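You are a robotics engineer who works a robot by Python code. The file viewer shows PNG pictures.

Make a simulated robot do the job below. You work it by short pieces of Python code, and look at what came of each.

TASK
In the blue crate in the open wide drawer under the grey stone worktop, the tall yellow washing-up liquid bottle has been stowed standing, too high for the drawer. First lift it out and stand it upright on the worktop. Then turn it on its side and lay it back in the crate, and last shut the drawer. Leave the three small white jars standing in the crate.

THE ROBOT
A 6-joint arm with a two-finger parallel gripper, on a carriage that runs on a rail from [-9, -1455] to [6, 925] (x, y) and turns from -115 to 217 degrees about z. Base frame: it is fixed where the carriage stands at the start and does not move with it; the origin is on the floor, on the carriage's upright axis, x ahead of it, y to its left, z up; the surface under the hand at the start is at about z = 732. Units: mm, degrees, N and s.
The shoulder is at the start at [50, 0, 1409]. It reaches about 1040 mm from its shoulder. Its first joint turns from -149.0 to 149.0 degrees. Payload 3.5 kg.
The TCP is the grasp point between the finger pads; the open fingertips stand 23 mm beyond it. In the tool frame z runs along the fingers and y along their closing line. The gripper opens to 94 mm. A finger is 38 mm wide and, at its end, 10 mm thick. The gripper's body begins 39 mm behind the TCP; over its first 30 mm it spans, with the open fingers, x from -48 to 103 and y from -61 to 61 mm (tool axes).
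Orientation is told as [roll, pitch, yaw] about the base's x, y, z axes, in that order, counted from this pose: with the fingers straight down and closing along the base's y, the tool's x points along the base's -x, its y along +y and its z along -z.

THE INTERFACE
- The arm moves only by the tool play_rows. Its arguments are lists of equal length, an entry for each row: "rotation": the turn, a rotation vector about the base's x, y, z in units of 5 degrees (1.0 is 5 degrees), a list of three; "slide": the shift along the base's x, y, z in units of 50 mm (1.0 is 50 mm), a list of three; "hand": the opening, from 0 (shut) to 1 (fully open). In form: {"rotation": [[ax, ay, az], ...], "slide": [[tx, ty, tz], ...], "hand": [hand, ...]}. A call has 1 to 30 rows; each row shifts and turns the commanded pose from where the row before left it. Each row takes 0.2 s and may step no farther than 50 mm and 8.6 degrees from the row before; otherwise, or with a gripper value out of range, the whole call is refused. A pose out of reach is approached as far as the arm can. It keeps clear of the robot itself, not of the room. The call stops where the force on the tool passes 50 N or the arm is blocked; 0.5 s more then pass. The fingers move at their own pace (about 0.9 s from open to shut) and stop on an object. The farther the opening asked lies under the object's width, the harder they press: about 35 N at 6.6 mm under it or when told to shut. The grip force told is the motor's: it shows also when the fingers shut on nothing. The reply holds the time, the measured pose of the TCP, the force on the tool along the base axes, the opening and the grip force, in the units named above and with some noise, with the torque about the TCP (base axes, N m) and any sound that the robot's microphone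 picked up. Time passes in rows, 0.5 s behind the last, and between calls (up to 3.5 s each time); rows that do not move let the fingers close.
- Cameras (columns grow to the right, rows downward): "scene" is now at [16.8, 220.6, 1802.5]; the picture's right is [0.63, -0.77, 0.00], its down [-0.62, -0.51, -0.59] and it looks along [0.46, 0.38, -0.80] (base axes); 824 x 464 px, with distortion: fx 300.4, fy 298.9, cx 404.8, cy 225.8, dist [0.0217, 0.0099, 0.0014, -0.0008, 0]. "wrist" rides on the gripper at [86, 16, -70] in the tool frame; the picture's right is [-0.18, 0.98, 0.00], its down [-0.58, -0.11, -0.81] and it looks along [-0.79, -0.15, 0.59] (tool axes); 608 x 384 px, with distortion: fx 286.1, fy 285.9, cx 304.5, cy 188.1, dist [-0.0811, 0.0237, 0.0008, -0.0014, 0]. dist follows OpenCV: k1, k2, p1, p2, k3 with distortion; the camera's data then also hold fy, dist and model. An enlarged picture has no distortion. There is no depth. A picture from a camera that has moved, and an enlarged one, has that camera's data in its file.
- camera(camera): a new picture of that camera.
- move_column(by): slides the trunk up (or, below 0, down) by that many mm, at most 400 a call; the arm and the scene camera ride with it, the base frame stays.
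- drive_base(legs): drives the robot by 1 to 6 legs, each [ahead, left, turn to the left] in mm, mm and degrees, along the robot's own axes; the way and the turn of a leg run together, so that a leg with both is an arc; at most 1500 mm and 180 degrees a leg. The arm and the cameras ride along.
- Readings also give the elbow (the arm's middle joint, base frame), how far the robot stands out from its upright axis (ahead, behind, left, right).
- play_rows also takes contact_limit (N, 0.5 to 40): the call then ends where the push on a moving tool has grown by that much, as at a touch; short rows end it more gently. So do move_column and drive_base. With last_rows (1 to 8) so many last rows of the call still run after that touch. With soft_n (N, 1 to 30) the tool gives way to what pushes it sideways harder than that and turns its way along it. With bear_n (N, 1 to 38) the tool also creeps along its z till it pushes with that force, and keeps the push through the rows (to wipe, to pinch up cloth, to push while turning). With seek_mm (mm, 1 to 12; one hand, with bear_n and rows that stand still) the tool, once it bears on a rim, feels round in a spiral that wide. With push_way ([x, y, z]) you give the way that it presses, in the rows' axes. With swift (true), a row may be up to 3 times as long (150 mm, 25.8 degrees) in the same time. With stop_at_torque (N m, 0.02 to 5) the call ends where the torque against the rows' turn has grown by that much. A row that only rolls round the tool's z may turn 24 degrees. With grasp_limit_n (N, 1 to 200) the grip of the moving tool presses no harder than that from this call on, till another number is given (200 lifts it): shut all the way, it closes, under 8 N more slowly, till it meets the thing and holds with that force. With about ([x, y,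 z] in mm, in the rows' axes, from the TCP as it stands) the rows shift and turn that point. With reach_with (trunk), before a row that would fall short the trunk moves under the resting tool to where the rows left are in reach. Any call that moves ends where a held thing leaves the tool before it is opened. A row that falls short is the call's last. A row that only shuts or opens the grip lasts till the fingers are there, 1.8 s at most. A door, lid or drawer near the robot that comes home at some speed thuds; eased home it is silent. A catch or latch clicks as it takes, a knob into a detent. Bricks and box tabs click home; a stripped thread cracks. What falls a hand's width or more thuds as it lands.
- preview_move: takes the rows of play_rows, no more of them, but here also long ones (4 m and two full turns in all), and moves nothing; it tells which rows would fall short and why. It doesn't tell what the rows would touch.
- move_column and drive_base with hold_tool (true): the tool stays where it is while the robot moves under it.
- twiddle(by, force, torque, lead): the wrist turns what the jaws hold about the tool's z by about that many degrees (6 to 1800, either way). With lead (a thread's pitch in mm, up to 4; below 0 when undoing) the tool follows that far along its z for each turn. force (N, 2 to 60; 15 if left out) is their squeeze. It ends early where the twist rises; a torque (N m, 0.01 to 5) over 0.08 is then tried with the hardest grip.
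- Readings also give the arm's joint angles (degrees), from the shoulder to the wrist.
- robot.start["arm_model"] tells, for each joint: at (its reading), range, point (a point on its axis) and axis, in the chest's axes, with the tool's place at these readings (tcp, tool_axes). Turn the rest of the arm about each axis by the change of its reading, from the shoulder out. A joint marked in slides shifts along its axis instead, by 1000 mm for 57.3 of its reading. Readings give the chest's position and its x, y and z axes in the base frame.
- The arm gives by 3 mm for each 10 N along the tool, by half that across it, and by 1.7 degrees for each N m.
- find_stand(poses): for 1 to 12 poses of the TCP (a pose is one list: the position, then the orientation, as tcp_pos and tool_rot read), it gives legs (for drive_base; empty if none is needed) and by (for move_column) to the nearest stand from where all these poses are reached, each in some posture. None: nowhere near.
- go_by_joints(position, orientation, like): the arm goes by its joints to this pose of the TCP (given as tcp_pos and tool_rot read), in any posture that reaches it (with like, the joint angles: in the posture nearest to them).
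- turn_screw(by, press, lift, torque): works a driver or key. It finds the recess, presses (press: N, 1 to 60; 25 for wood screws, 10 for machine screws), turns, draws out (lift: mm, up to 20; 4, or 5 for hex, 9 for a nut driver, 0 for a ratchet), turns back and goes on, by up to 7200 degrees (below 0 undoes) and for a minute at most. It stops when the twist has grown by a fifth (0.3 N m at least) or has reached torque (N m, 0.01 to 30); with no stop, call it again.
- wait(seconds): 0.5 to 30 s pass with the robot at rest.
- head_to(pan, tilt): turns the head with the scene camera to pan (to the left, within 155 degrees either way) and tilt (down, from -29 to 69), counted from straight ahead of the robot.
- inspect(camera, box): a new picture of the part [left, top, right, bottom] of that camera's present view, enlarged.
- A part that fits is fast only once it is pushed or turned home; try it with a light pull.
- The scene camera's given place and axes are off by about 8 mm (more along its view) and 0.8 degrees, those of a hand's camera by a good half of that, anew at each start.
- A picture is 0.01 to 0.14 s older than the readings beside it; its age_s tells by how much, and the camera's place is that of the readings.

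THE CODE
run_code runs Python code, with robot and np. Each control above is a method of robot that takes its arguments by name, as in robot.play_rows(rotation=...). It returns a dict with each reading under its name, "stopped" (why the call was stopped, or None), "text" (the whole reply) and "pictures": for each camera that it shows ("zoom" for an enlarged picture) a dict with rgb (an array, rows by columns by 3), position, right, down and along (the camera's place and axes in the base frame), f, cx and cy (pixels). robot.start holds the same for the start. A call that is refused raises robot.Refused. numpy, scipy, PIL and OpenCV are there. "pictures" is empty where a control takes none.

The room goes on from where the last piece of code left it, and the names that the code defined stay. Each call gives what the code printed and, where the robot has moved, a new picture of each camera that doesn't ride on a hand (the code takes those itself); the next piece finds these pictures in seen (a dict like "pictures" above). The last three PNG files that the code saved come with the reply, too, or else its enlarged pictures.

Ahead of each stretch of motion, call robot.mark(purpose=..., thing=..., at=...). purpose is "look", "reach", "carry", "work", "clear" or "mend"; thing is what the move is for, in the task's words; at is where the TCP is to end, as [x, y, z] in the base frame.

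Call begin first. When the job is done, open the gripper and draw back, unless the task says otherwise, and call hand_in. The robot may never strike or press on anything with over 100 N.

Request:
begin()

```text
The code runs in /workdir/runs/start0.
clock: 0.0
tcp_pos: [609.0, 439.3, 1236.5]
tool_rot: [0.0, 0.1, 0.1]
contact_force: [-0.6, 0.2, -0.7]
wrist_torque: [0.02, -0.05, 0.02]
finger_gap: 94.1
grip_force: 0.0
joint angles: [-38.2, 0.0, 7.8, 10.0, 0.0, -90.0, 38.2]
elbow: [527.4, 379.0, 1410.8]
trunk travel left (down, up): [-934.0, 36.0]
robot x, y, heading: [-3.0, -0.7, 0.0]
stands out: [661.0, 287.0, 1136.0, 1665.0]
chest position: [-0.7, 0.7, 1409.3]
chest axes: [[1.0, 0.0, 0.0], [0.0, 1.0, 0.0], [0.0, 0.0, 1.0]]
head pan, tilt: [39.3, 53.5]
at 0 s; pictures: scene
```

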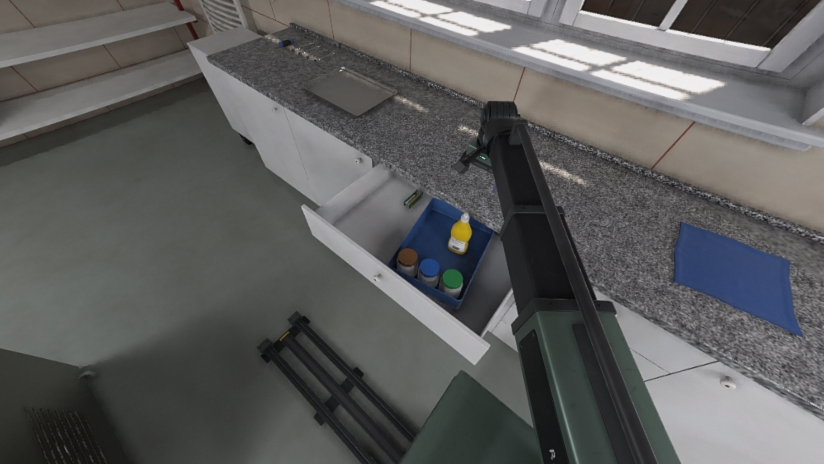

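```python
import json
from PIL import Image
print({k:v for k,v in robot.start.items() if k not in('pictures',)})
p=robot.start['pictures']['scene']
print({k:v for k,v in p.items() if k!='rgb'})
r=robot.inspect(camera='scene',box=[370,180,530,320])
z=r['pictures']['zoom'];print({k:v for k,v in z.items() if k!='rgb'}, z['rgb'].shape)
Image.fromarray(z['rgb']).save('z1.png')
z1=z
r=robot.camera(camera='wrist')
w0=r['pictures']['wrist'];print({k:v for k,v in w0.items() if k!='rgb'})
Image.fromarray(w0['rgb']).resize((1216,768)).save('w0.png')
r=robot.inspect(camera='scene',box=[280,130,580,380])
z2=r['pictures']['zoom'];Image.fromarray(z2['rgb']).save('z2.png');print({k:v for k,v in z2.items() if k!='rgb'}, z2['rgb'].shape)
```

```text
{'stopped': None, 'text': 'clock: 0.0\ntcp_pos: [609.0, 439.3, 1236.5]\ntool_rot: [0.0, 0.1, 0.1]\ncontact_force: [-0.6, 0.2, -0.7]\nwrist_torque: [0.02, -0.05, 0.02]\nfinger_gap: 94.1\ngrip_force: 0.0\njoint angles: [-38.2, 0.0, 7.8, 10.0, 0.0, -90.0, 38.2]\nelbow: [527.4, 379.0, 1410.8]\ntrunk travel left (down, up): [-934.0, 36.0]\nrobot x, y, heading: [-3.0, -0.7, 0.0]\nstands out: [661.0, 287.0, 1136.0, 1665.0]\nchest position: [-0.7, 0.7, 1409.3]\nchest axes: [[1.0, 0.0, 0.0], [0.0, 1.0, 0.0], [0.0, 0.0, 1.0]]\nhead pan, tilt: [39.3, 53.5]', 'clock': 0.0, 'tcp_pos': [609.0, 439.3, 1236.5], 'tool_rot': [0.0, 0.1, 0.1], 'contact_force': [-0.6, 0.2, -0.7], 'wrist_torque': [0.02, -0.05, 0.02], 'finger_gap': 94.1, 'grip_force': 0.0, 'joint angles': [-38.2, 0.0, 7.8, 10.0, 0.0, -90.0, 38.2], 'elbow': [527.4, 379.0, 1410.8], 'trunk travel left (down, up)': [-934.0, 36.0], 'robot x, y, heading': [-3.0, -0.7, 0.0], 'stands out': [661.0, 287.0, 1136.0, 1665.0], 'chest position': [-0.7, 0.7, 1409.3], 'chest axes': [[1.0, 0.0, 0.0], [0.0, 1.0, 0.0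], [0.0, 0.0, 1.0]], 'head pan, tilt': [39.3, 53.5], 'arm_model': {'at': [-38.2, 0.0, 7.82, 10.04, 0.0, -90.0, 38.2], 'range': [[-147.0, 147.0], [0.0, 0.0], [0.0, 14.0], [0.0, 14.0], [-164.0, 164.0], [-115.0, 115.0], [-172.0, 172.0]], 'point': [[50.0, 0.0, -110.0], [50.0, 0.0, 0.0], [377.3, 257.5, 0.0], [530.8, 378.3, 0.0], [530.8, 378.3, 0.0], [609.3, 440.2, 0.0], [609.3, 440.1, -65.0]], 'axis': [[0.0, 0.0, -1.0], [0.0, 0.0, 0.0], [0.7859, 0.6184, 0.0], [0.7859, 0.6184, 0.0], [0.7859, 0.6184, 0.0], [0.6184, -0.7859, 0.0], [0.0, -0.0001, -1.0]], 'slides': [False, False, True, True, False, False, False], 'tcp': [609.3, 440.1, -172.0], 'tool_axes': [[-1.0, 0.0, 0.0], [0.0, 1.0, -0.0001], [0.0, -0.0001, -1.0]]}}
{'position': array([  16.8,  220.6, 1802.5]), 'right': array([ 0.6338, -0.7735,  0.    ]), 'down': array([-0.6217, -0.5094, -0.595 ]), 'along': array([ 0.4603,  0.3771, -0.8037]), 'f': 300.4, 'cx': 404.8, 'cy': 225.8, 'fy': 298.9, 'dist': array([ 0.0217,  0.0099,  0.0014, -0.0008,  0.    ]), 'model': 'radial', 'age_s': 0.045}
{'position': array([  16.8,  220.6, 1802.5]), 'right': array([ 0.6338, -0.7735,  0.    ]), 'down': array([-0.6217, -0.5094, -0.595 ]), 'along': array([ 0.4603,  0.3771, -0.8037]), 'f': 984.0, 'cx': 264.4, 'cy': 150.8, 'age_s': 0.045} (460, 824, 3)
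{'position': array([ 522.9,  456.8, 1306. ]), 'right': array([0.185 , 0.9827, 0.001 ]), 'down': array([ 0.5816, -0.1104,  0.8059]), 'along': array([ 0.7921, -0.1485, -0.592 ]), 'f': 286.1, 'cx': 304.5, 'cy': 188.1, 'fy': 285.9, 'dist': array([-0.0811,  0.0237,  0.0008, -0.0014,  0.    ]), 'model': 'radial', 'age_s': 0.029}
{'position': array([  16.8,  220.6, 1802.5]), 'right': array([ 0.6338, -0.7735,  0.    ]), 'down': array([-0.6217, -0.5094, -0.595 ]), 'along': array([ 0.4603,  0.3771, -0.8037]), 'f': 553.0, 'cx': 366.0, 'cy': 176.9, 'age_s': 0.045} (460, 824, 3)
at 0 s; pictures: z1.png, w0.png, z2.png
```

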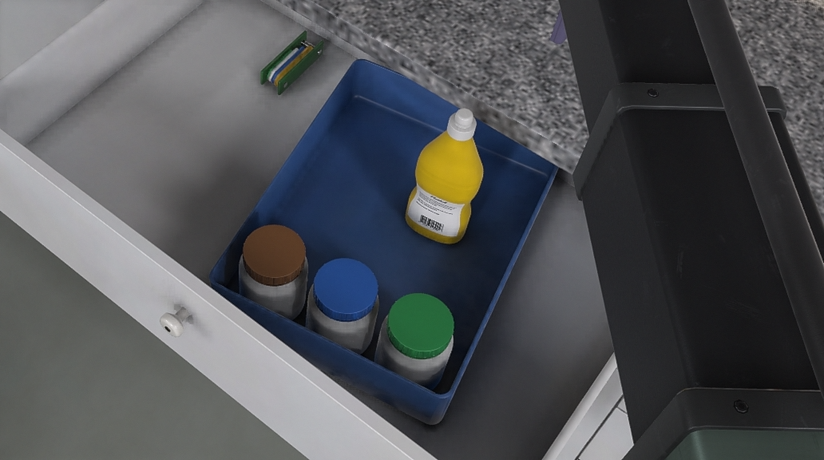

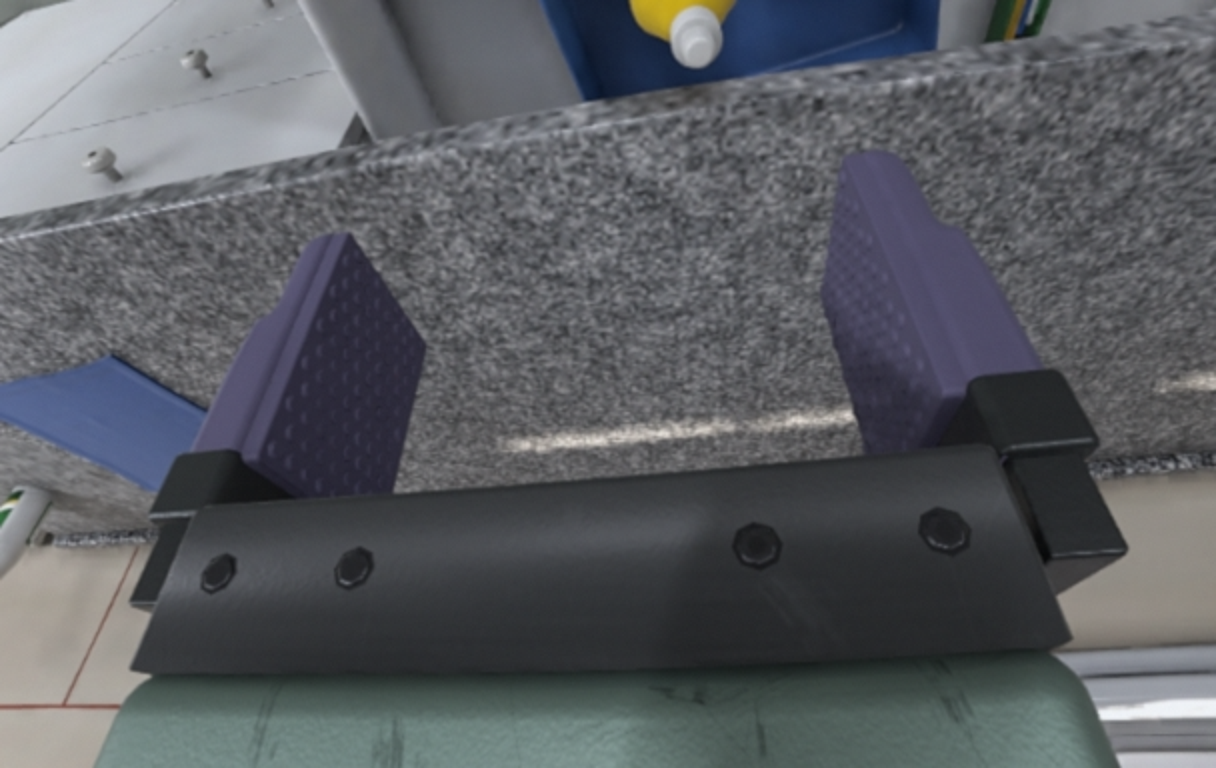

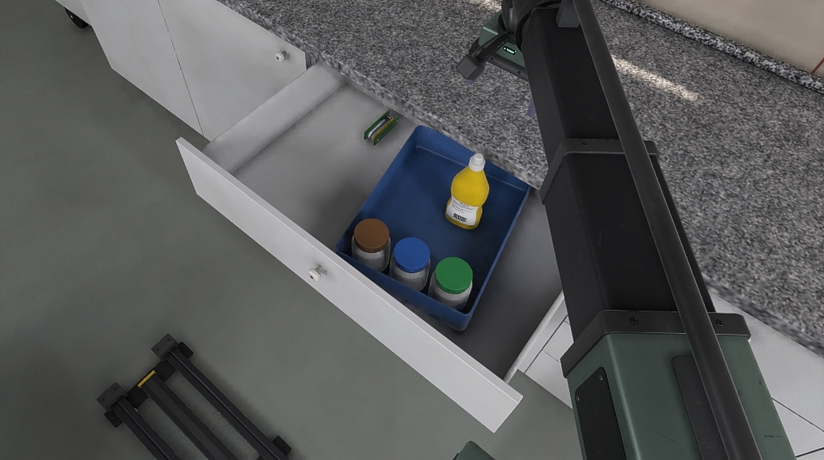

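```python
import cv2
from scipy.spatial.transform import Rotation as Rot
def ray(c,u,v):
    if 'dist' in c and c['dist'] is not None:
        K=np.array([[c['f'],0,c['cx']],[0,c.get('fy',c['f']),c['cy']],[0,0,1]])
        x,y=cv2.undistortPointsIter(np.array([[[u,v]]],float),K,np.array(c['dist'],float),None,None,(3,100,1e-9))[0,0]
    else: x,y=(u-c['cx'])/c['f'],(v-c['cy'])/c.get('fy',c['f'])
    d=np.array(c['along'])+x*np.array(c['right'])+y*np.array(c['down'])
    return np.array(c['position'],float),d/np.linalg.norm(d)
def onp(c,u,v,val,ax=2):
    o,d=ray(c,u,v);return o+d*(val-o[ax])/d[ax]
def tri(*obs):
    A=np.zeros((3,3));b=np.zeros(3);R=[]
    for c,u,v in obs:
        o,d=ray(c,u,v);M=np.eye(3)-np.outer(d,d);A+=M;b+=M@o;R.append((o,M))
    p=np.linalg.solve(A,b);return p.round(1),[round(float(np.linalg.norm(M@(p-o))),1) for o,M in R]
def proj(c,P):
    P=np.atleast_2d(np.array(P,float))-c['position']
    X=np.stack([P@c['right'],P@c['down'],P@c['along']],1)
    K=np.array([[c['f'],0,c['cx']],[0,c.get('fy',c['f']),c['cy']],[0,0,1]])
    return cv2.projectPoints(X,np.zeros(3),np.zeros(3),K,np.array(c.get('dist',np.zeros(5)),float))[0][:,0]
def zoom(cam,box,name):
    z=robot.inspect(camera=cam,box=box)['pictures']['zoom'];Image.fromarray(z['rgb']).save(name);return z
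np.set_printoptions(suppress=True,precision=1)
print(tri((z1,464,116),(w0,697/2,47/2)))
z3=zoom('scene',[430,205,500,260],'z3.png')
wz1=zoom('wrist',[250,0,550,90],'wz1.png')
z4=zoom('scene',[385,240,480,315],'z4.png')
for z in (z3,wz1,z4):print(z['f'],z['cx'],z['cy'],z['rgb'].shape)
```

```text
(array([682.1, 480.7, 949.5]), [0.6, 0.6])
2498.9 -88.4 174.0 (460, 824, 3)
542.0 106.5 402.3 (384, 608, 3)
1840.6 242.3 -87.5 (460, 824, 3)
at 0 s; pictures: z3.png, wz1.png, z4.png
```

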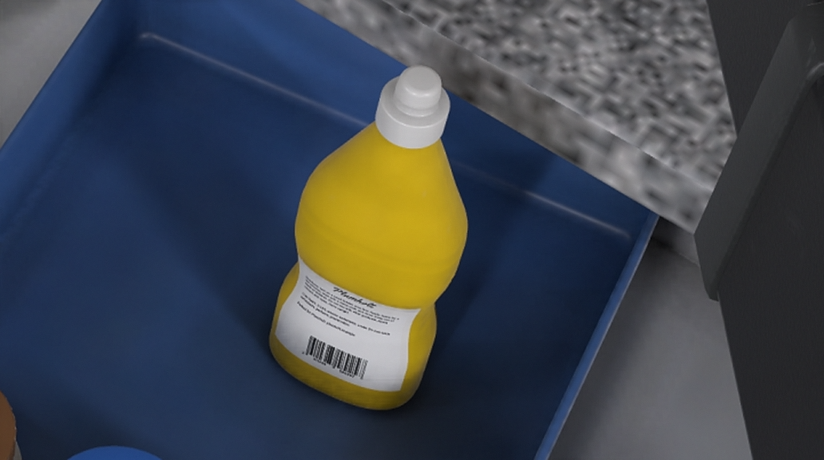

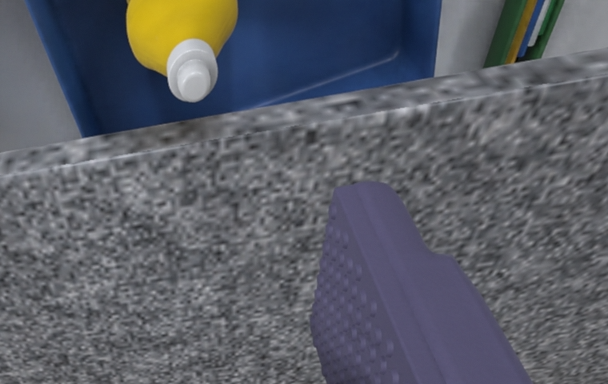

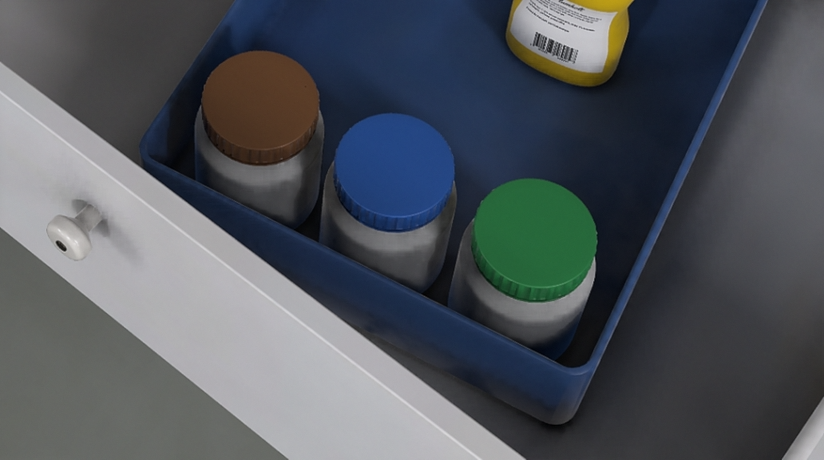

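```python
print('cap',tri((z3,420,81),(wz1,193,86)))
def plane(c,a,b):
    o,d1=ray(c,*a);_,d2=ray(c,*b);n=np.cross(d1,d2);n/=np.linalg.norm(n);return n,n@o
def line(p1,p2,ys,ax=1):
    for y in ys:
        e=np.zeros(3);e[ax]=1
        print(np.linalg.solve(np.array([p1[0],p2[0],e]),[p1[1],p2[1],y]))
print('worktop top edge');line(plane(z3,(385,0),(700,200)),plane(wz1,(0,180),(608,77)),[300,480,700])
print('worktop lower edge');line(plane(z3,(298,0),(690,233)),plane(wz1,(0,152),(608,50)),[300,480,700])
print('crate floor far-left corner',tri((z3,146,35),(wz1,397,55)))
print('crate floor far edge');line(plane(z3,(150,35),(628,235)),plane(wz1,(250,107),(395,58)),[450,600])
for zf in (720,732):
  print(zf,'bottle base', [onp(z3,u,v,zf) for u,v in [(272,358),(320,388),(385,409),(410,400)]])
  print('far floor',onp(z3,146,35,zf),onp(z3,630,236,zf),'near right floor',onp(z4,560,423,zf))
for zr in (800,820,840):
  print(zr,'rim',onp(z4,143,152,zr),onp(z4,588,370,zr),onp(z1,358,60,zr),onp(z3,657,215,zr))
z5=zoom('scene',[290,150,400,260],'z5.png')
z6=zoom('scene',[440,280,540,375],'z6.png')
wz2=zoom('wrist',[0,0,300,150],'wz2.png')
```

```text
cap (array([684.6, 481.1, 950.1]), [0.2, 0.2])
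worktop top edge
[770.5 300.  864. ]
[752. 480. 900.]
[729.4 700.  944.1]
worktop lower edge
[730.3 300.  894.3]
[735.9 480.  890. ]
[742.7 700.  884.7]
crate floor far-left corner (array([799.2, 693.2, 715.4]), [2.8, 2.8])
crate floor far edge
[832.9 450.  727.6]
[817.2 600.  713.8]
720 bottle base [array([663. , 511.9, 720. ]), array([663.6, 482.9, 720. ]), array([674. , 450.6, 720. ]), array([686.5, 443.7, 720. ])]
far floor [795.5 688.2 720. ] [846.2 408.5 720. ] near right floor [460.7 334.9 720. ]
732 bottle base [array([655.8, 508.6, 732. ]), array([656.4, 480. , 732. ]), array([666.7, 448.1, 732. ]), array([679. , 441.3, 732. ])]
far floor [786.9 683.  732. ] [837.  406.4 732. ] near right floor [455.8 333.7 732. ]
800 rim [409.6 621.7 800. ] [464.3 331.4 800. ] [790.6 689.9 800. ] [804.5 390.7 800. ]
820 rim [401.7 613.7 820. ] [455.4 329.2 820. ] [775.1 680.5 820. ] [788.8 387.3 820. ]
840 rim [393.9 605.7 840. ] [446.5 327.  840. ] [759.7 671.2 840. ] [773.1 383.9 840. ]
at 0 s; pictures: z5.png, z6.png, wz2.png
```

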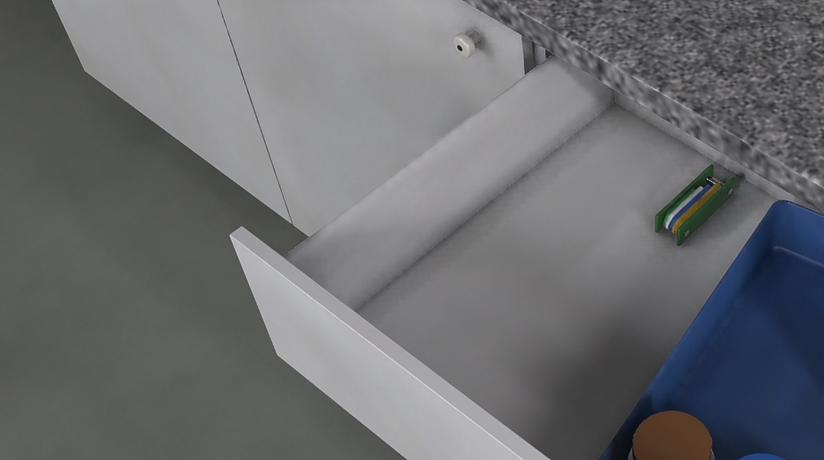

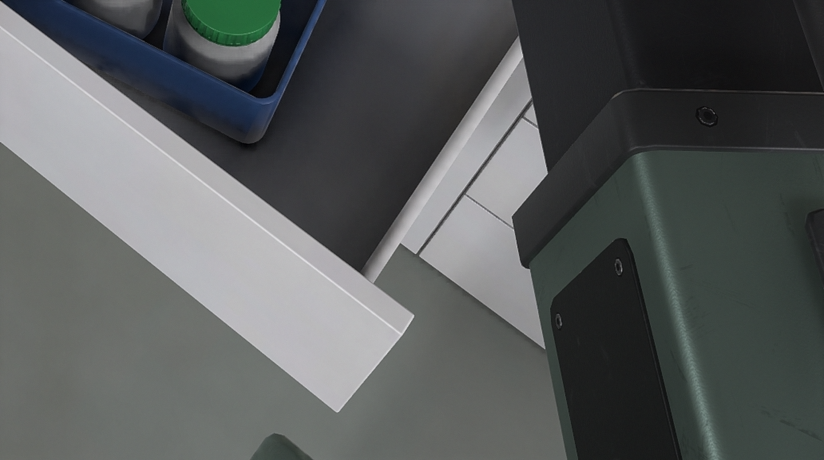

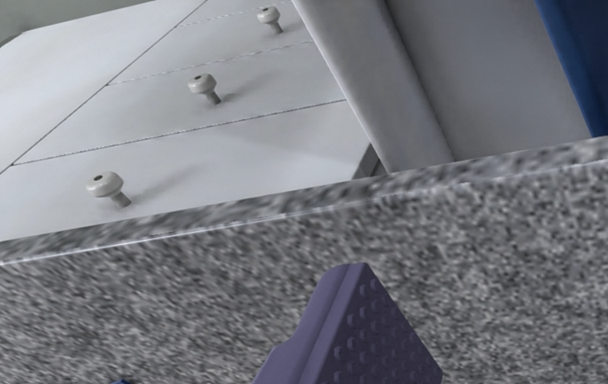

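```python
za=robot.inspect(camera='scene',box=[400,140,510,220])['pictures']['zoom']
wa=robot.inspect(camera='wrist',box=[210,30,420,200])['pictures']['zoom']
def ortho(c,z,xr,yr,s=1.0):
    xs=np.arange(xr[1],xr[0],-s);ys=np.arange(yr[1],yr[0],-s)
    X,Y=np.meshgrid(xs,ys,indexing='ij')
    P=np.stack([X.ravel(),Y.ravel(),np.full(X.size,z)],1)
    uv=proj(c,P).reshape(X.shape+(2,)).astype(np.float32)
    return cv2.remap(c['rgb'],uv[...,0],uv[...,1],cv2.INTER_LINEAR)
g=lambda a:cv2.GaussianBlur(cv2.cvtColor(a,cv2.COLOR_RGB2GRAY).astype(np.float32),(0,0),1.2)
for zz in (890,900,910,920,930,940):
    A=g(ortho(za,zz,(740,960),(420,600)));B=g(ortho(wa,zz,(790,890),(470,540)))
    m=cv2.matchTemplate(A,B,cv2.TM_CCOEFF_NORMED);_,mx,_,loc=cv2.minMaxLoc(m)
    print(zz,round(mx,2),'scene-wrist dx',70-loc[1],'dy',60-loc[0])
s0=robot.start['pictures']['scene']
o=ortho(s0,920,(200,1400),(-500,1300),2);Image.fromarray(o).save('o.png')
print(robot.preview_move(rotation=[[0,0,20]],slide=[[1.5,0.8,-6]],hand=[1])['text'])
```

```text
890 0.67 scene-wrist dx 2 dy 7
900 0.75 scene-wrist dx 0 dy 5
910 0.82 scene-wrist dx -2 dy 2
920 0.86 scene-wrist dx -3 dy 1
930 0.9 scene-wrist dx -5 dy -1
940 0.95 scene-wrist dx -6 dy -3
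would fall short: row 1 (row 1: the arm can't take that pose from this posture; short by 311.0 mm and 100.0 degrees; the last pose is in reach with the trunk moved by -300.0 mm; with reach_with the robot looks for a place from which the rows are in reach)
at 0 s; pictures: scene, o.png
```

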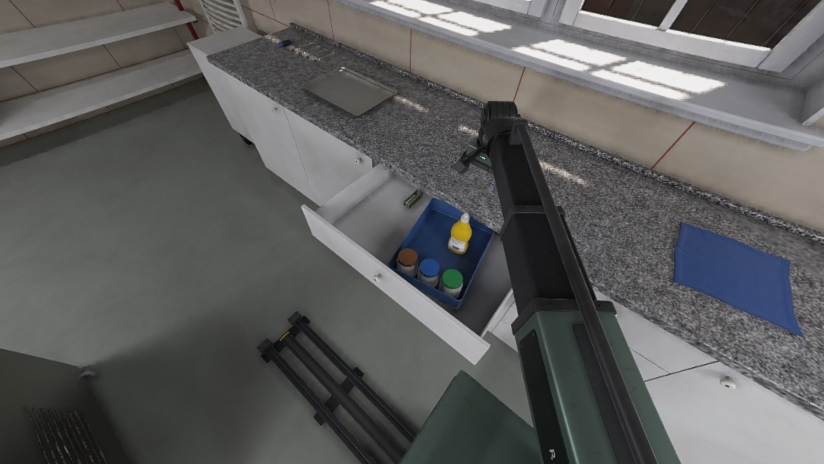

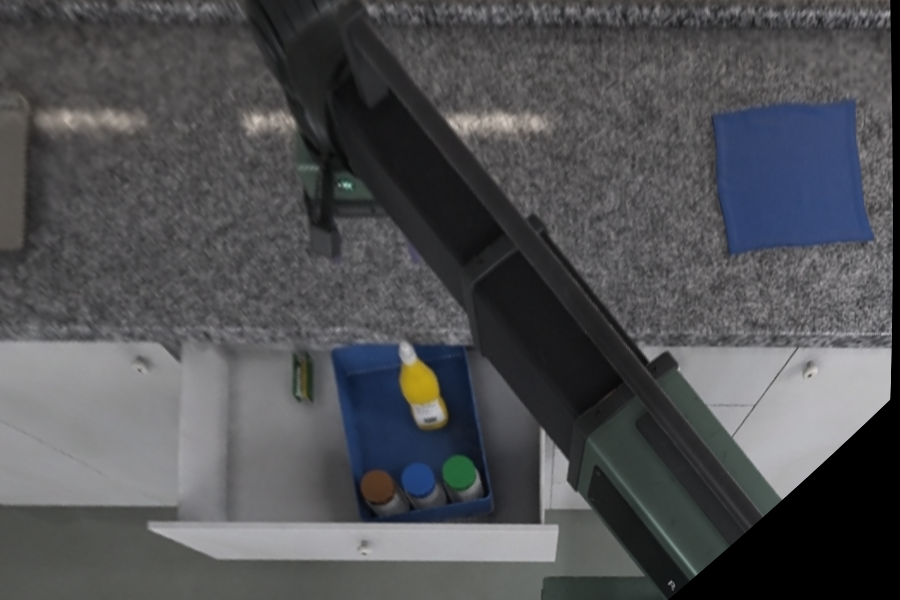

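```python
for zz in (935,940,945,950,955,960,970,980):
    A=g(ortho(za,zz,(720,940),(420,600)));B=g(ortho(wa,zz,(770,870),(470,540)))
    m=cv2.matchTemplate(A,B,cv2.TM_CCOEFF_NORMED);_,mx,_,loc=cv2.minMaxLoc(m)
    print(zz,round(mx,3),'scene-wrist dx',70-loc[1],'dy',60-loc[0])
for dz in (-0.2,-0.5,-1,-1.5,-2,-3):
    print(dz,robot.preview_move(rotation=[[0,0,0]],slide=[[0,0,dz]],hand=[1])['text'])
print(robot.preview_move(rotation=[[0,0,1]]*20,slide=[[0.07,0.04,-0.25]]*20,hand=[1]*20))
print(robot.find_stand(poses=[[684,481,925,0,0,100]]))
```

```text
935 0.956 scene-wrist dx -5 dy -2
940 0.961 scene-wrist dx -6 dy -3
945 0.977 scene-wrist dx -6 dy -4
950 0.973 scene-wrist dx -7 dy -5
955 0.972 scene-wrist dx -7 dy -6
960 0.954 scene-wrist dx -8 dy -7
970 0.902 scene-wrist dx -8 dy -9
980 0.777 scene-wrist dx -8 dy -11
-0.2 would fall short: row 1 (row 1: the arm can't take that pose from this posture; short by 10.0 mm and 0.0 degrees; no clear posture reaches the last pose from here; with reach_with the robot looks for a place from which the rows are in reach)
-0.5 would fall short: row 1 (row 1: the arm can't take that pose from this posture; short by 25.0 mm and 0.0 degrees; no clear posture reaches the last pose from here; with reach_with the robot looks for a place from which the rows are in reach)
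-1 would fall short: row 1 (row 1: the arm can't take that pose from this posture; short by 49.0 mm and 0.0 degrees; the last pose is in reach with the trunk moved by -50.0 mm; with reach_with the robot looks for a place from which the rows are in reach)
-1.5 would fall short: row 1 (row 1: the arm can't take that pose from this posture; short by 75.0 mm and 0.0 degrees; no clear posture reaches the last pose from here; with reach_with the robot looks for a place from which the rows are in reach)
-2 would fall short: row 1 (row 1: the arm can't take that pose from this posture; short by 99.0 mm and 0.0 degrees; the last pose is in reach with the trunk moved by -100.0 mm; with reach_with the robot looks for a place from which the rows are in reach)
-3 would fall short: row 1 (row 1: the arm can't take that pose from this posture; short by 149.0 mm and 0.0 degrees; the last pose is in reach with the trunk moved by -150.0 mm; with reach_with the robot looks for a place from which the rows are in reach)
{'stopped': None, 'text': "would fall short: row 1, 2, 3, 4, 5, 6, 7, 8, 9, 10, 11, 12, 13, 14, 15, 16, 17, 18, 19, 20 (row 1: the arm can't take that pose from this posture; short by 13.0 mm and 5.0 degrees; the last pose is in reach with the trunk moved by -250.0 mm; with reach_with the robot looks for a place from which the rows are in reach)", 'would fall short': "row 1, 2, 3, 4, 5, 6, 7, 8, 9, 10, 11, 12, 13, 14, 15, 16, 17, 18, 19, 20 (row 1: the arm can't take that pose from this posture; short by 13.0 mm and 5.0 degrees; the last pose is in reach with the trunk moved by -250.0 mm; with reach_with the robot looks for a place from which the rows are in reach)", 'pictures': {}}
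{'stopped': None, 'text': 'legs: None\nby: None', 'legs': None, 'by': None, 'pictures': {}}
at 0 s; pictures: scene
```

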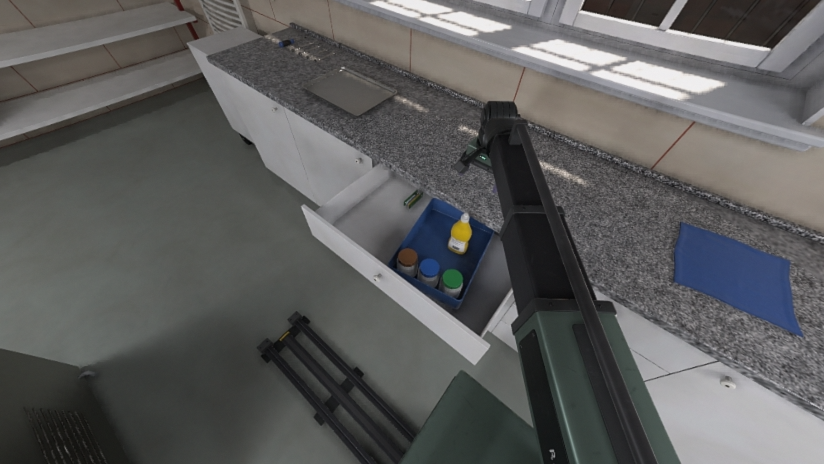

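```python
for a,b,zz in [((299,258),(419,308),830),((275,335),(400,390),755)]:
    A,B=onp(z3,*a,zz),onp(z3,*b,zz);print(A,B,np.degrees(np.arctan2(B[0]-A[0],A[1]-B[1])))
# extra reference pictures from the high camera place, for stereo
zb=robot.inspect(camera='scene',box=[600,200,824,400])['pictures']['zoom']
zc=robot.inspect(camera='scene',box=[290,60,450,180])['pictures']['zoom']
BOT='yellow washing-up liquid bottle'
robot.mark(purpose='reach',thing=BOT,at=[684,481,937])
r=robot.move_column(by=-215);print(r['text'])
w1=robot.camera(camera='wrist')['pictures']['wrist'];Image.fromarray(w1['rgb']).resize((1216,768),Image.LANCZOS).save('w1.png')
s1=robot.camera(camera='scene')['pictures']['scene']
def boxof(c,P,m=10):
    uv=proj(c,P);return [int(uv[:,0].min()-m),int(uv[:,1].min()-m),int(uv[:,0].max()+m),int(uv[:,1].max()+m)]
y1=zoom('scene',boxof(s1,[[400,615,820],[455,330,730],[775,680,820],[790,387,820],[684,481,950]]),'y1.png')
y3=zoom('scene',boxof(s1,[[684,481,730],[684,481,950]],14),'y3.png')
```

```text
[651.6 504.  830. ] [663.5 444.9 830. ] 11.379360398689624
[654.2 509.  755. ] [666.6 443.4 755. ] 10.638584909038379
clock: 2.9
tcp_pos: [608.6, 439.6, 1022.3]
tool_rot: [0.0, 0.1, 0.1]
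contact_force: [0.2, 0.4, -0.2]
wrist_torque: [-0.02, 0.02, 0.02]
finger_gap: 94.1
grip_force: 0.0
joint angles: [-38.2, 0.0, 7.8, 10.0, 0.0, -90.0, 38.2]
elbow: [529.7, 377.9, 1194.6]
trunk travel left (down, up): [-719.0, 251.0]
robot x, y, heading: [-3.0, -0.7, 0.0]
stands out: [661.0, 287.0, 1136.0, 1665.0]
chest position: [-0.0, -0.4, 1194.5]
chest axes: [[1.0, 0.0, 0.0], [0.0, 1.0, 0.0], [0.0, 0.0, 1.0]]
head pan, tilt: [39.3, 53.5]
at 3 s; pictures: scene, w1.png, y1.png, y3.png
```

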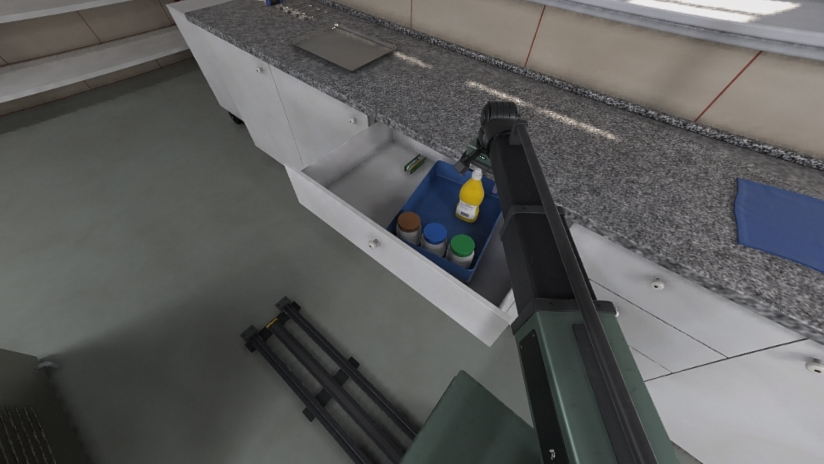

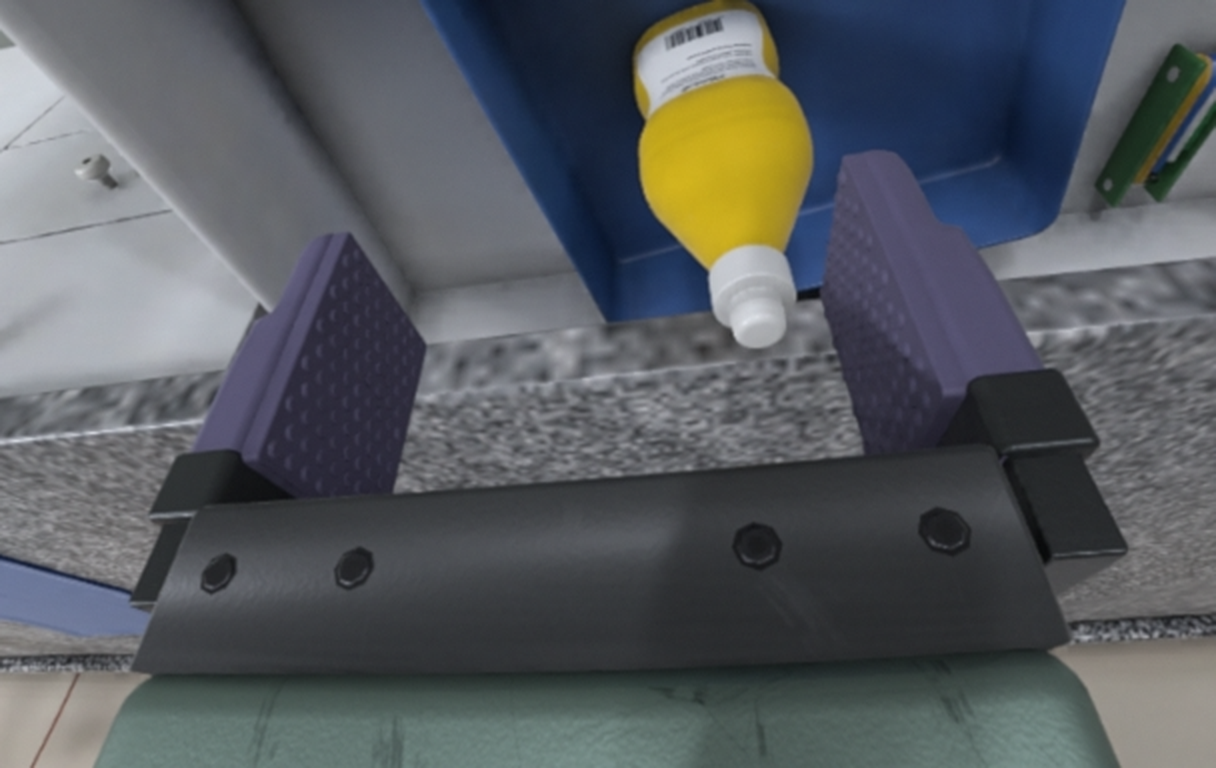

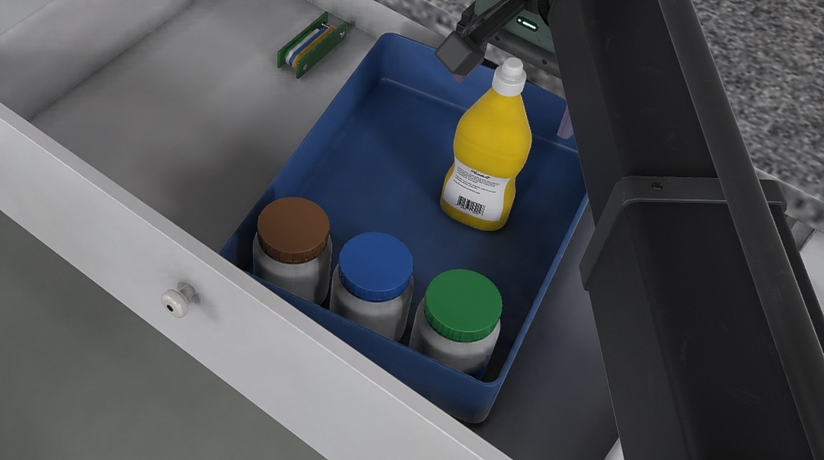

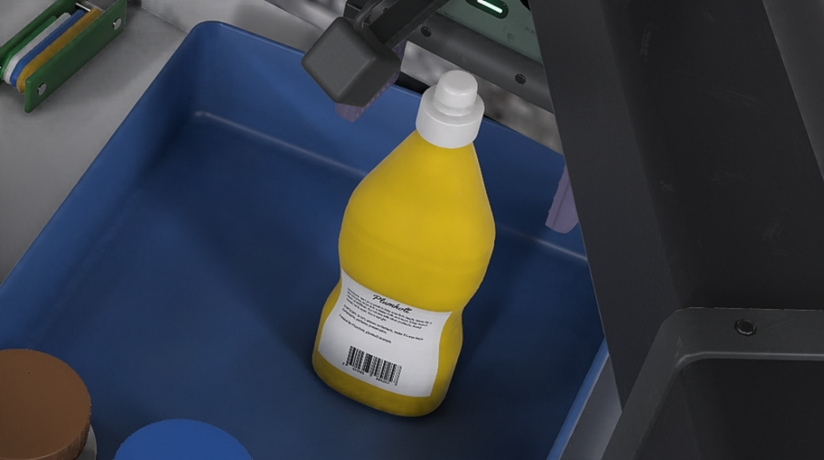

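```python
wy1=zoom('wrist',[290,0,450,185],'wy1.png')
wy2=zoom('wrist',[340,110,420,185],'wy2.png')
print('cap all',tri((z3,420,81),(wz1,193,86),(y3,458,83),(w1,760/2,329/2)))
print('cap wrist',tri((wz1,193,86),(w1,760/2,329/2)),'scene',tri((z3,420,81),(y3,458,83)))
print('top edge');line(plane(w1,(210,198),(600,158)),plane(wz1,(0,180),(608,77)),[300,480,700])
print('low edge');line(plane(w1,(215,172),(600,128)),plane(wz1,(0,152),(608,50)),[300,480,700])
print('floor corner FL',tri((z3,146,35),(wz1,397,55),(y3,198,113),(w1,1000/2,160/2)),tri((wz1,397,55),(w1,1000/2,160/2)),tri((z3,146,35),(y3,198,113)))
print('floor corner FR',tri((z3,630,236),(w1,618/2,262/2)))
print('rim FL',tri((z1,358,60),(y1,385,34),(w1,1052/2,227/2)))
print('rim NR',tri((z4,583,371),(y1,493,385)))
print('base NR',tri((z4,560,423),(y1,474,421)))
print('knob',tri((z4,61,246),(y1,170,308)),'knob base',tri((z4,92,214),(y1,188,291)))
for n,a,b in [('brown',(261,101),(293,224)),('blue',(395,165),(376,262)),('green',(536,233),(463,300))]:print(n,tri((z4,*a),(y1,*b)))
print('label BL',tri((z3,275,335),(y3,318,349),(w1,760/2,17/2)),'BR',tri((z3,400,390),(y3,430,397),(w1,637/2,57/2)))
print('label TL',tri((z3,299,258),(y3,342,268)),'TR',tri((z3,419,308),(y3,451,312)))
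print('drawer front corner L',tri((s0,301.5,206.5),(s1,285,166)), 'R bottom',tri((s0,475,364),(s1,490,346)))
```

```text
cap all (array([681.2, 479.9, 957.6]), [2.1, 0.7, 1.8, 2.6])
cap wrist (array([679.2, 480.9, 961.6]), [0.5, 0.5]) scene (array([672.2, 475.3, 966.3]), [0.7, 0.7])
top edge
[729.8 300.  936.1]
[731.5 480.  936.5]
[733.4 700.  936.9]
low edge
[722.2 300.  910.2]
[727.3 480.  906.7]
[733.6 700.  902.6]
floor corner FL (array([785.5, 683.4, 740.3]), [4.7, 2.9, 3.2, 4.9]) (array([783.4, 682.9, 748.9]), [0.5, 0.5]) (array([773.7, 674.6, 750.6]), [0.4, 0.4])
floor corner FR (array([830.7, 405.5, 745.2]), [3.2, 3.2])
rim FL (array([768. , 674.8, 830.8]), [1.3, 3.1, 3.8])
rim NR (array([449.4, 329.9, 828.5]), [0.2, 0.2])
base NR (array([441.1, 331.1, 767. ]), [1.2, 1.2])
knob (array([313.9, 594.2, 856.7]), [1.5, 1.5]) knob base (array([342.2, 597.9, 848.2]), [0.8, 0.8])
brown (array([453. , 562.6, 868. ]), [0.9, 0.9])
blue (array([473.1, 479. , 858.5]), [0.8, 0.8])
green (array([485.4, 391.1, 864.5]), [0.1, 0.1])
label BL (array([668.4, 515.6, 738.2]), [3.6, 2.9, 2.5]) BR (array([675.2, 445.3, 745.4]), [2.3, 1.4, 1.0])
label TL (array([641. , 498.5, 846.7]), [0.7, 0.7]) TR (array([658.7, 442.3, 837.6]), [0.9, 0.9])
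drawer front corner L (array([ 361.2, 1037.5,  875.7]), [1.5, 1.5]) R bottom (array([334.7, 184.7, 740.5]), [0.2, 0.2])
at 3 s; pictures: wy1.png, wy2.png
```

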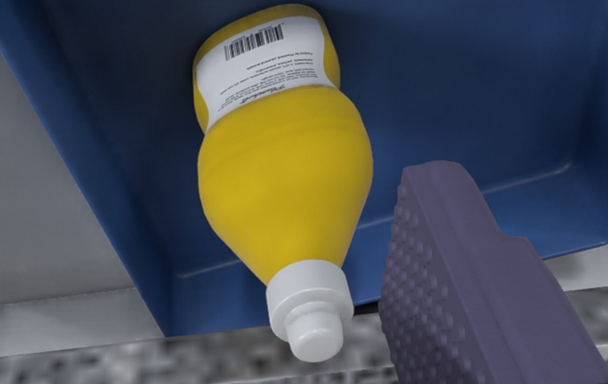

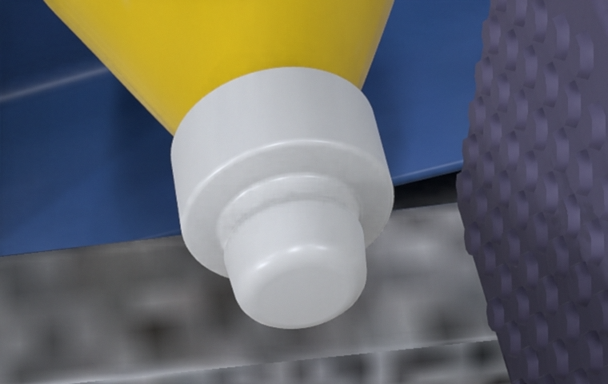

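```python
from scipy.optimize import least_squares
R0=np.diag([-1.,1,-1])
def Rtool(rot): return Rot.from_euler('xyz',rot,degrees=True).as_matrix()@R0
tcp1=np.array(r['tcp_pos']);Rt=Rtool(r['tool_rot'])
print(w1['position'],s1['position'])
for q in [(19,-47,23),(-19,-47,23),(19,47,23),(-19,47,23)]:print(q,proj(w1,tcp1+Rt@np.array(q))*2)
for uv,y in [((349,234),-47),((427,346),-47),((843,157),47),((821,290),47)]:
    print(Rt.T@(onp(w1,uv[0]/2-.25,uv[1]/2-.25,tcp1[2]-23)-tcp1))
def iswrist(c): return abs(np.hypot(*(np.array(c['position'][:2])-[17,220])))>30
def corr(c,e):
    c=dict(c);A=np.stack([c['right'],c['down'],c['along']],1)
    c['position']=np.array(c['position'])+A@e[:3];A=A@Rot.from_rotvec(np.radians(e[3:6])).as_matrix()
    c['right'],c['down'],c['along']=A.T;return c
# texture matches on the worktop
def matches(ca,cb,z,pts,h=30,sr=25,thr=.6):
    out=[]
    for x,y in pts:
        A=g(ortho(ca,z,(x-h-sr,x+h+sr),(y-h-sr,y+h+sr)));B=g(ortho(cb,z,(x-h,x+h),(y-h,y+h)))
        if B.min()<1 or B.std()<2: continue
        m=cv2.matchTemplate(A,B,cv2.TM_CCOEFF_NORMED);_,mx,_,loc=cv2.minMaxLoc(m)
        i,j=loc[1],loc[0]
        if mx<thr or not(0<i<2*sr and 0<j<2*sr):continue
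        di=.5*(m[i-1,j]-m[i+1,j])/(m[i-1,j]-2*mx+m[i+1,j]);dj=.5*(m[i,j-1]-m[i,j+1])/(m[i,j-1]-2*mx+m[i,j+1])
        out.append([(ca,*proj(ca,[x+sr-i-di,y+sr-j-dj,z])[0]),(cb,*proj(cb,[x,y,z])[0])])
    return out
ya=robot.inspect(camera='scene',box=[390,70,500,160])['pictures']['zoom']
yb=robot.inspect(camera='scene',box=[600,150,824,330])['pictures']['zoom']
yc=robot.inspect(camera='scene',box=[290,20,450,140])['pictures']['zoom']
T=matches(za,wa,936,[(x,y) for x in (775,825,875) for y in (480,520,550)])
T2=matches(za,ya,936,[(x,y) for x in (790,900,1000) for y in (720,780,850)])
T3=matches(zb,yb,936,[(x,y) for x in (800,950,1100,1250) for y in (-300,-150,-50,20)])
T4=matches(zc,yc,936,[(x,y) for x in (800,950,1100,1250) for y in (1000,1200,1400)])
print(len(T),len(T2),len(T3),len(T4))
TOP=T+T2+T3+T4
PTS={'cap':[(z3,420,81),(wz1,193,86),(y3,458,83),(wy2,304,294)],
'FL':[(z3,146,35),(wz1,397,55),(y3,198,113),(wy1,570,166)],
'labBL':[(z3,275,335),(y3,318,349),(wy1,319,20)],'labBR':[(z3,400,390),(y3,430,397),(wy1,197,64)],
'knob':[(z4,61,246),(y1,170,308)]}
E=np.zeros(12)
def C(c,e=None):
    e=E if e is None else e
    return corr(c,e[6:12] if iswrist(c) else e[:6])
def tri2(obs,e=None):
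    A=np.zeros((3,3));b=np.zeros(3);R=[]
    for c,u,v in obs:
        o,d=ray(C(c,e),u,v);M=np.eye(3)-np.outer(d,d);A+=M;b+=M@o;R.append((o,M))
    p=np.linalg.solve(A,b);return p,np.concatenate([M@(p-o) for o,M in R])
def res(x):
    out=[x[:12]/np.array([5,5,8,.5,.5,.5,3,3,4,.3,.3,.3])]
    for o in TOP:
        p,rr=tri2(o,x);out+=[rr/1.0,[(p[2]-x[12])/3]]
    for k,o in PTS.items():out.append(tri2(o,x)[1]/(2 if k=='FL' else .8))
    return np.concatenate(out)
sol=least_squares(res,np.r_[np.zeros(12),936],loss='soft_l1',diff_step=None,x_scale=1);E=sol.x[:12];print(np.round(sol.x,2).tolist(),sol.cost)
for k,o in PTS.items():p,rr=tri2(o);print(k,p,np.abs(rr).max().round(1))
print([round(tri2(o)[0][2]) for o in TOP])
```

```text
[ 521.9  457.1 1092. ] [  16.8  220.6 1587.5]
(19, -47, 23) [[365.7 241.2]]
(-19, -47, 23) [[440.  351.8]]
(19, 47, 23) [[830.8 168.8]]
(-19, 47, 23) [[812.6 306.2]]
[ 21.6 -49.5  23. ]
[-15.8 -49.4  23. ]
[21.3 48.9 23. ]
[-13.5  48.3  23. ]
8 7 12 10
[-10.82, 4.2, -0.31, 0.61, 0.59, -0.18, -0.33, 1.88, 2.26, -0.36, 0.27, -0.0, 944.41] 9.427587354610516
cap [683.  481.2 964.8] 0.7
FL [790.4 684.3 746.8] 1.5
labBL [662.9 512.6 760.5] 0.6
labBR [673.9 446.3 760.5] 0.5
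knob [322.8 603.9 846. ] 0.2
[944, 945, 945, 944, 945, 946, 944, 945, 945, 945, 945, 945, 945, 945, 944, 945, 945, 945, 945, 944, 944, 944, 946, 944, 944, 944, 944, 944, 944, 944, 944, 946, 943, 946, 943, 943, 943]
at 3 s; pictures: 034_zoom.png, 035_zoom.png, 036_zoom.png
```

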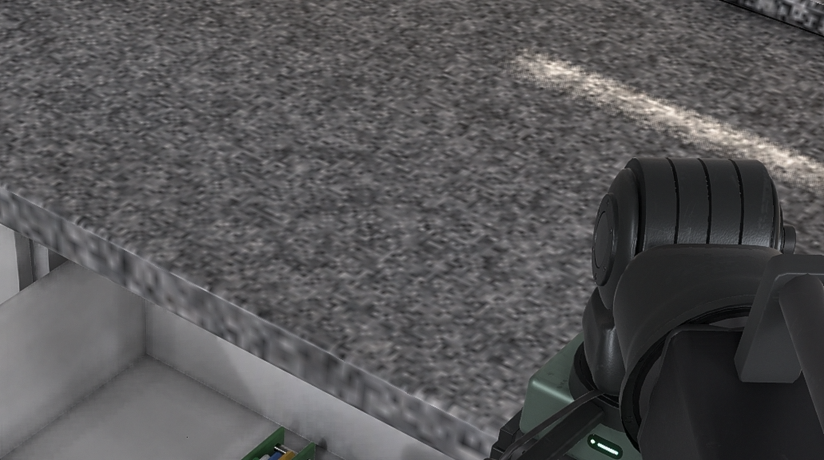

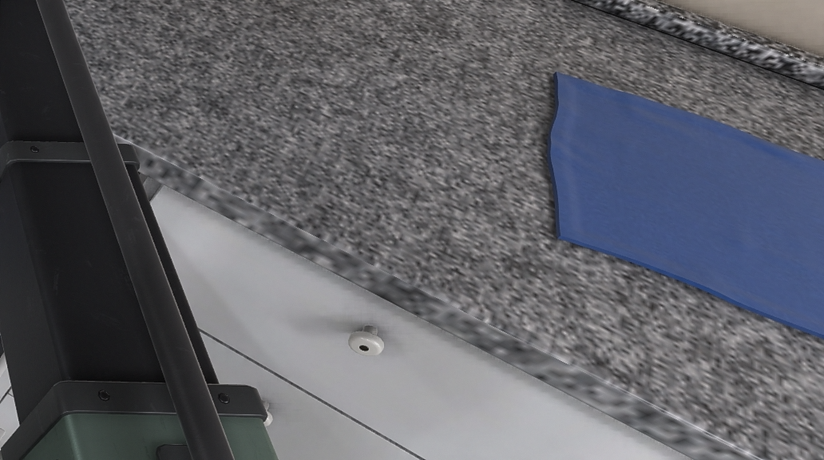

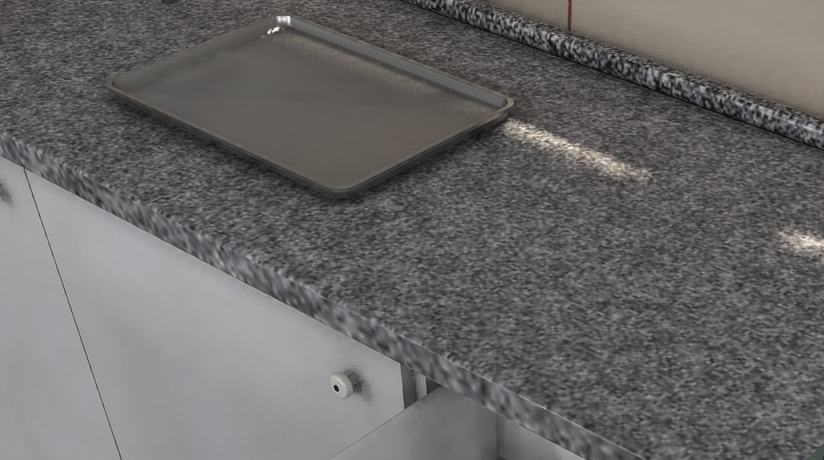

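```python
FING=[((349,234),(1,-1)),((427,346),(-1,-1)),((843,157),(1,1)),((821,293),(-1,1))]
def res2(x):
    out=[res(x)]
    for uv,(sx,sy) in FING:
        o,d=ray(C(w1,x),uv[0]/2-.25,uv[1]/2-.25);P=tcp1+Rt@np.array([sx*x[13],sy*47.3,22.5])
        out.append((np.eye(3)-np.outer(d,d))@(P-o)/1.0)
    return np.concatenate(out)
sol=least_squares(res2,np.r_[sol.x[:13],18.5],loss='soft_l1');E=sol.x[:12];print(np.round(sol.x,2).tolist(),sol.cost)
for k,o in PTS.items():p,rr=tri2(o);print(k,p,np.abs(rr).max().round(1))
cap=tri2(PTS['cap'])[0]
def circ(c,ctr,a,b=None,yaw=0):
    b=a if b is None else b
    t=np.linspace(0,2*np.pi,73);P=np.stack([b*np.cos(t),a*np.sin(t),0*t],1)@Rot.from_euler('z',yaw,degrees=True).as_matrix().T+ctr
    return proj(C(c),P)
def draw(c,polys,name):
    im=np.ascontiguousarray(c['rgb']).copy()
    for p in polys:cv2.polylines(im,[np.round(p*8).astype(np.int32)],False,(255,0,0),1,cv2.LINE_AA,3)
    Image.fromarray(im).save(name)
prof=[(0,6),(-3,8.5),(-17,14.5),(-33,14.5)]
draw(wy2,[circ(wy2,cap+[0,0,dz],a) for dz,a in prof],'a.png')
prof2=[(-105,40,24),(-145,33,21),(-195,40,24),(-225,38,22)]
for c,n in((y3,'b.png'),(wy1,'c.png')):draw(c,[circ(c,cap+[0,0,dz],a) for dz,a in prof]+[circ(c,cap+[0,0,dz],a,b,10) for dz,a,b in prof2],n)
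```

```text
[-9.73, 4.52, 3.04, 0.61, 0.6, -0.17, 0.19, 0.7, 5.96, -0.35, 0.26, 0.03, 941.51, 17.91] 10.062115623228465
cap [685.2 481.3 961.7] 0.7
FL [792.8 684.5 743.6] 1.6
labBL [665.2 512.8 757.3] 0.6
labBR [676.2 446.5 757.3] 0.5
knob [324.9 604.1 843.1] 0.2
at 3 s; pictures: a.png, b.png, c.png
```

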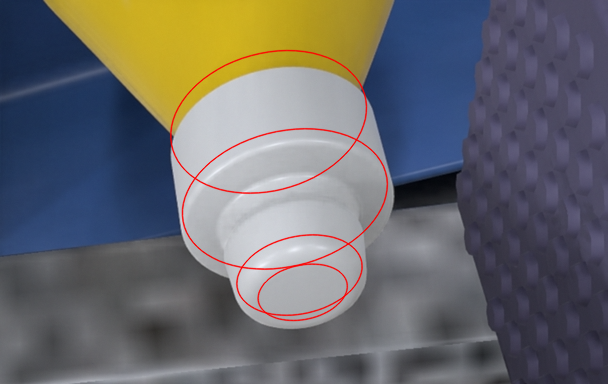

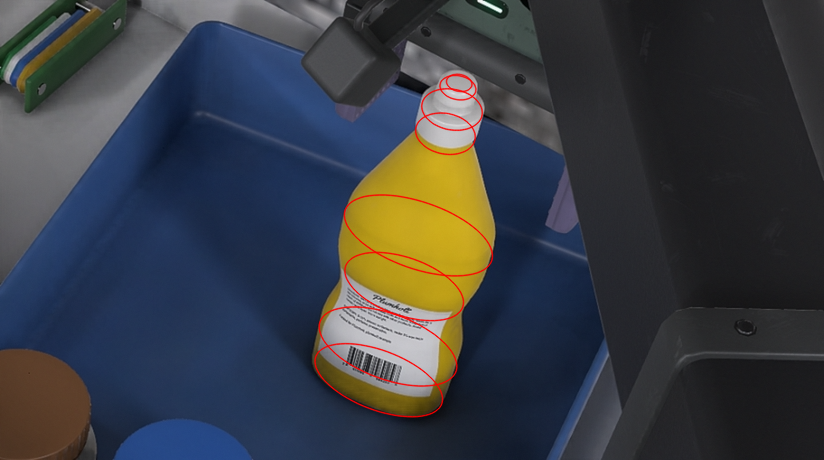

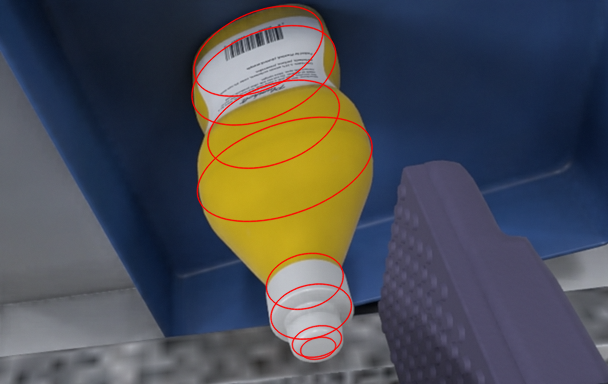

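```python
def pose(r): return np.array(r['tcp_pos'],float),Rtool(r['tool_rot'])
def rows(p,R,way):
    rot=[];sl=[];h=[]
    for q,Q,hh in way:
        sl.append(((np.array(q)-p)/50).tolist());rot.append((np.degrees(Rot.from_matrix(Q@R.T).as_rotvec())/5).tolist());h.append(float(hh));p,R=np.array(q),Q
    return dict(rotation=rot,slide=sl,hand=h)
ease=lambda t:t*t*(3-2*t)
def lin(p,R,q,Q,h0,h1,n,sm=True):
    v=Rot.from_matrix(Q@R.T).as_rotvec();out=[]
    for i in range(1,n+1):
        s=ease(i/n) if sm else i/n
        out.append((p+(np.array(q)-p)*s,Rot.from_rotvec(v*s).as_matrix()@R,h1))
    return out
def brief(r):print({k:r.get(k) for k in('stopped','clock','tcp_pos','tool_rot','contact_force','wrist_torque','finger_gap','grip_force','joint angles','chest position')})
def wpic(name):
    w=robot.camera(camera='wrist')['pictures']['wrist'];Image.fromarray(w['rgb']).resize((1216,768),Image.LANCZOS).save(name);return w
p,R=pose(r)
rw=rows(p,R,lin(p,R,[685,481,p[2]],Rtool([0,0,10]),1,.62,5))
print(robot.preview_move(**rw)['text'])
robot.mark(purpose='reach',thing=BOT,at=[685,481,953])
r=robot.play_rows(**rw);brief(r)
w2=wpic('w2.png')
wc=zoom('wrist',boxof(C(w2),[cap,cap-[0,0,30]],35),'wc.png');draw(wc,[circ(wc,cap+[0,0,dz],a) for dz,a in [(0,6),(-15,14.5),(-30,14.5)]],'wc.png')
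```

```text
every row is in reach
{'stopped': None, 'clock': 4.3, 'tcp_pos': [685.7, 482.0, 1022.2], 'tool_rot': [0.1, 0.1, 9.6], 'contact_force': [0.0, 0.1, -0.1], 'wrist_torque': [0.0, -0.01, 0.04], 'finger_gap': 57.9, 'grip_force': 0.0, 'joint angles': [-37.2, 0.0, 10.3, 12.5, 0.1, -90.0, 27.5], 'chest position': [-0.0, -0.5, 1194.5]}
at 4 s; pictures: scene, w2.png, wc.png
```

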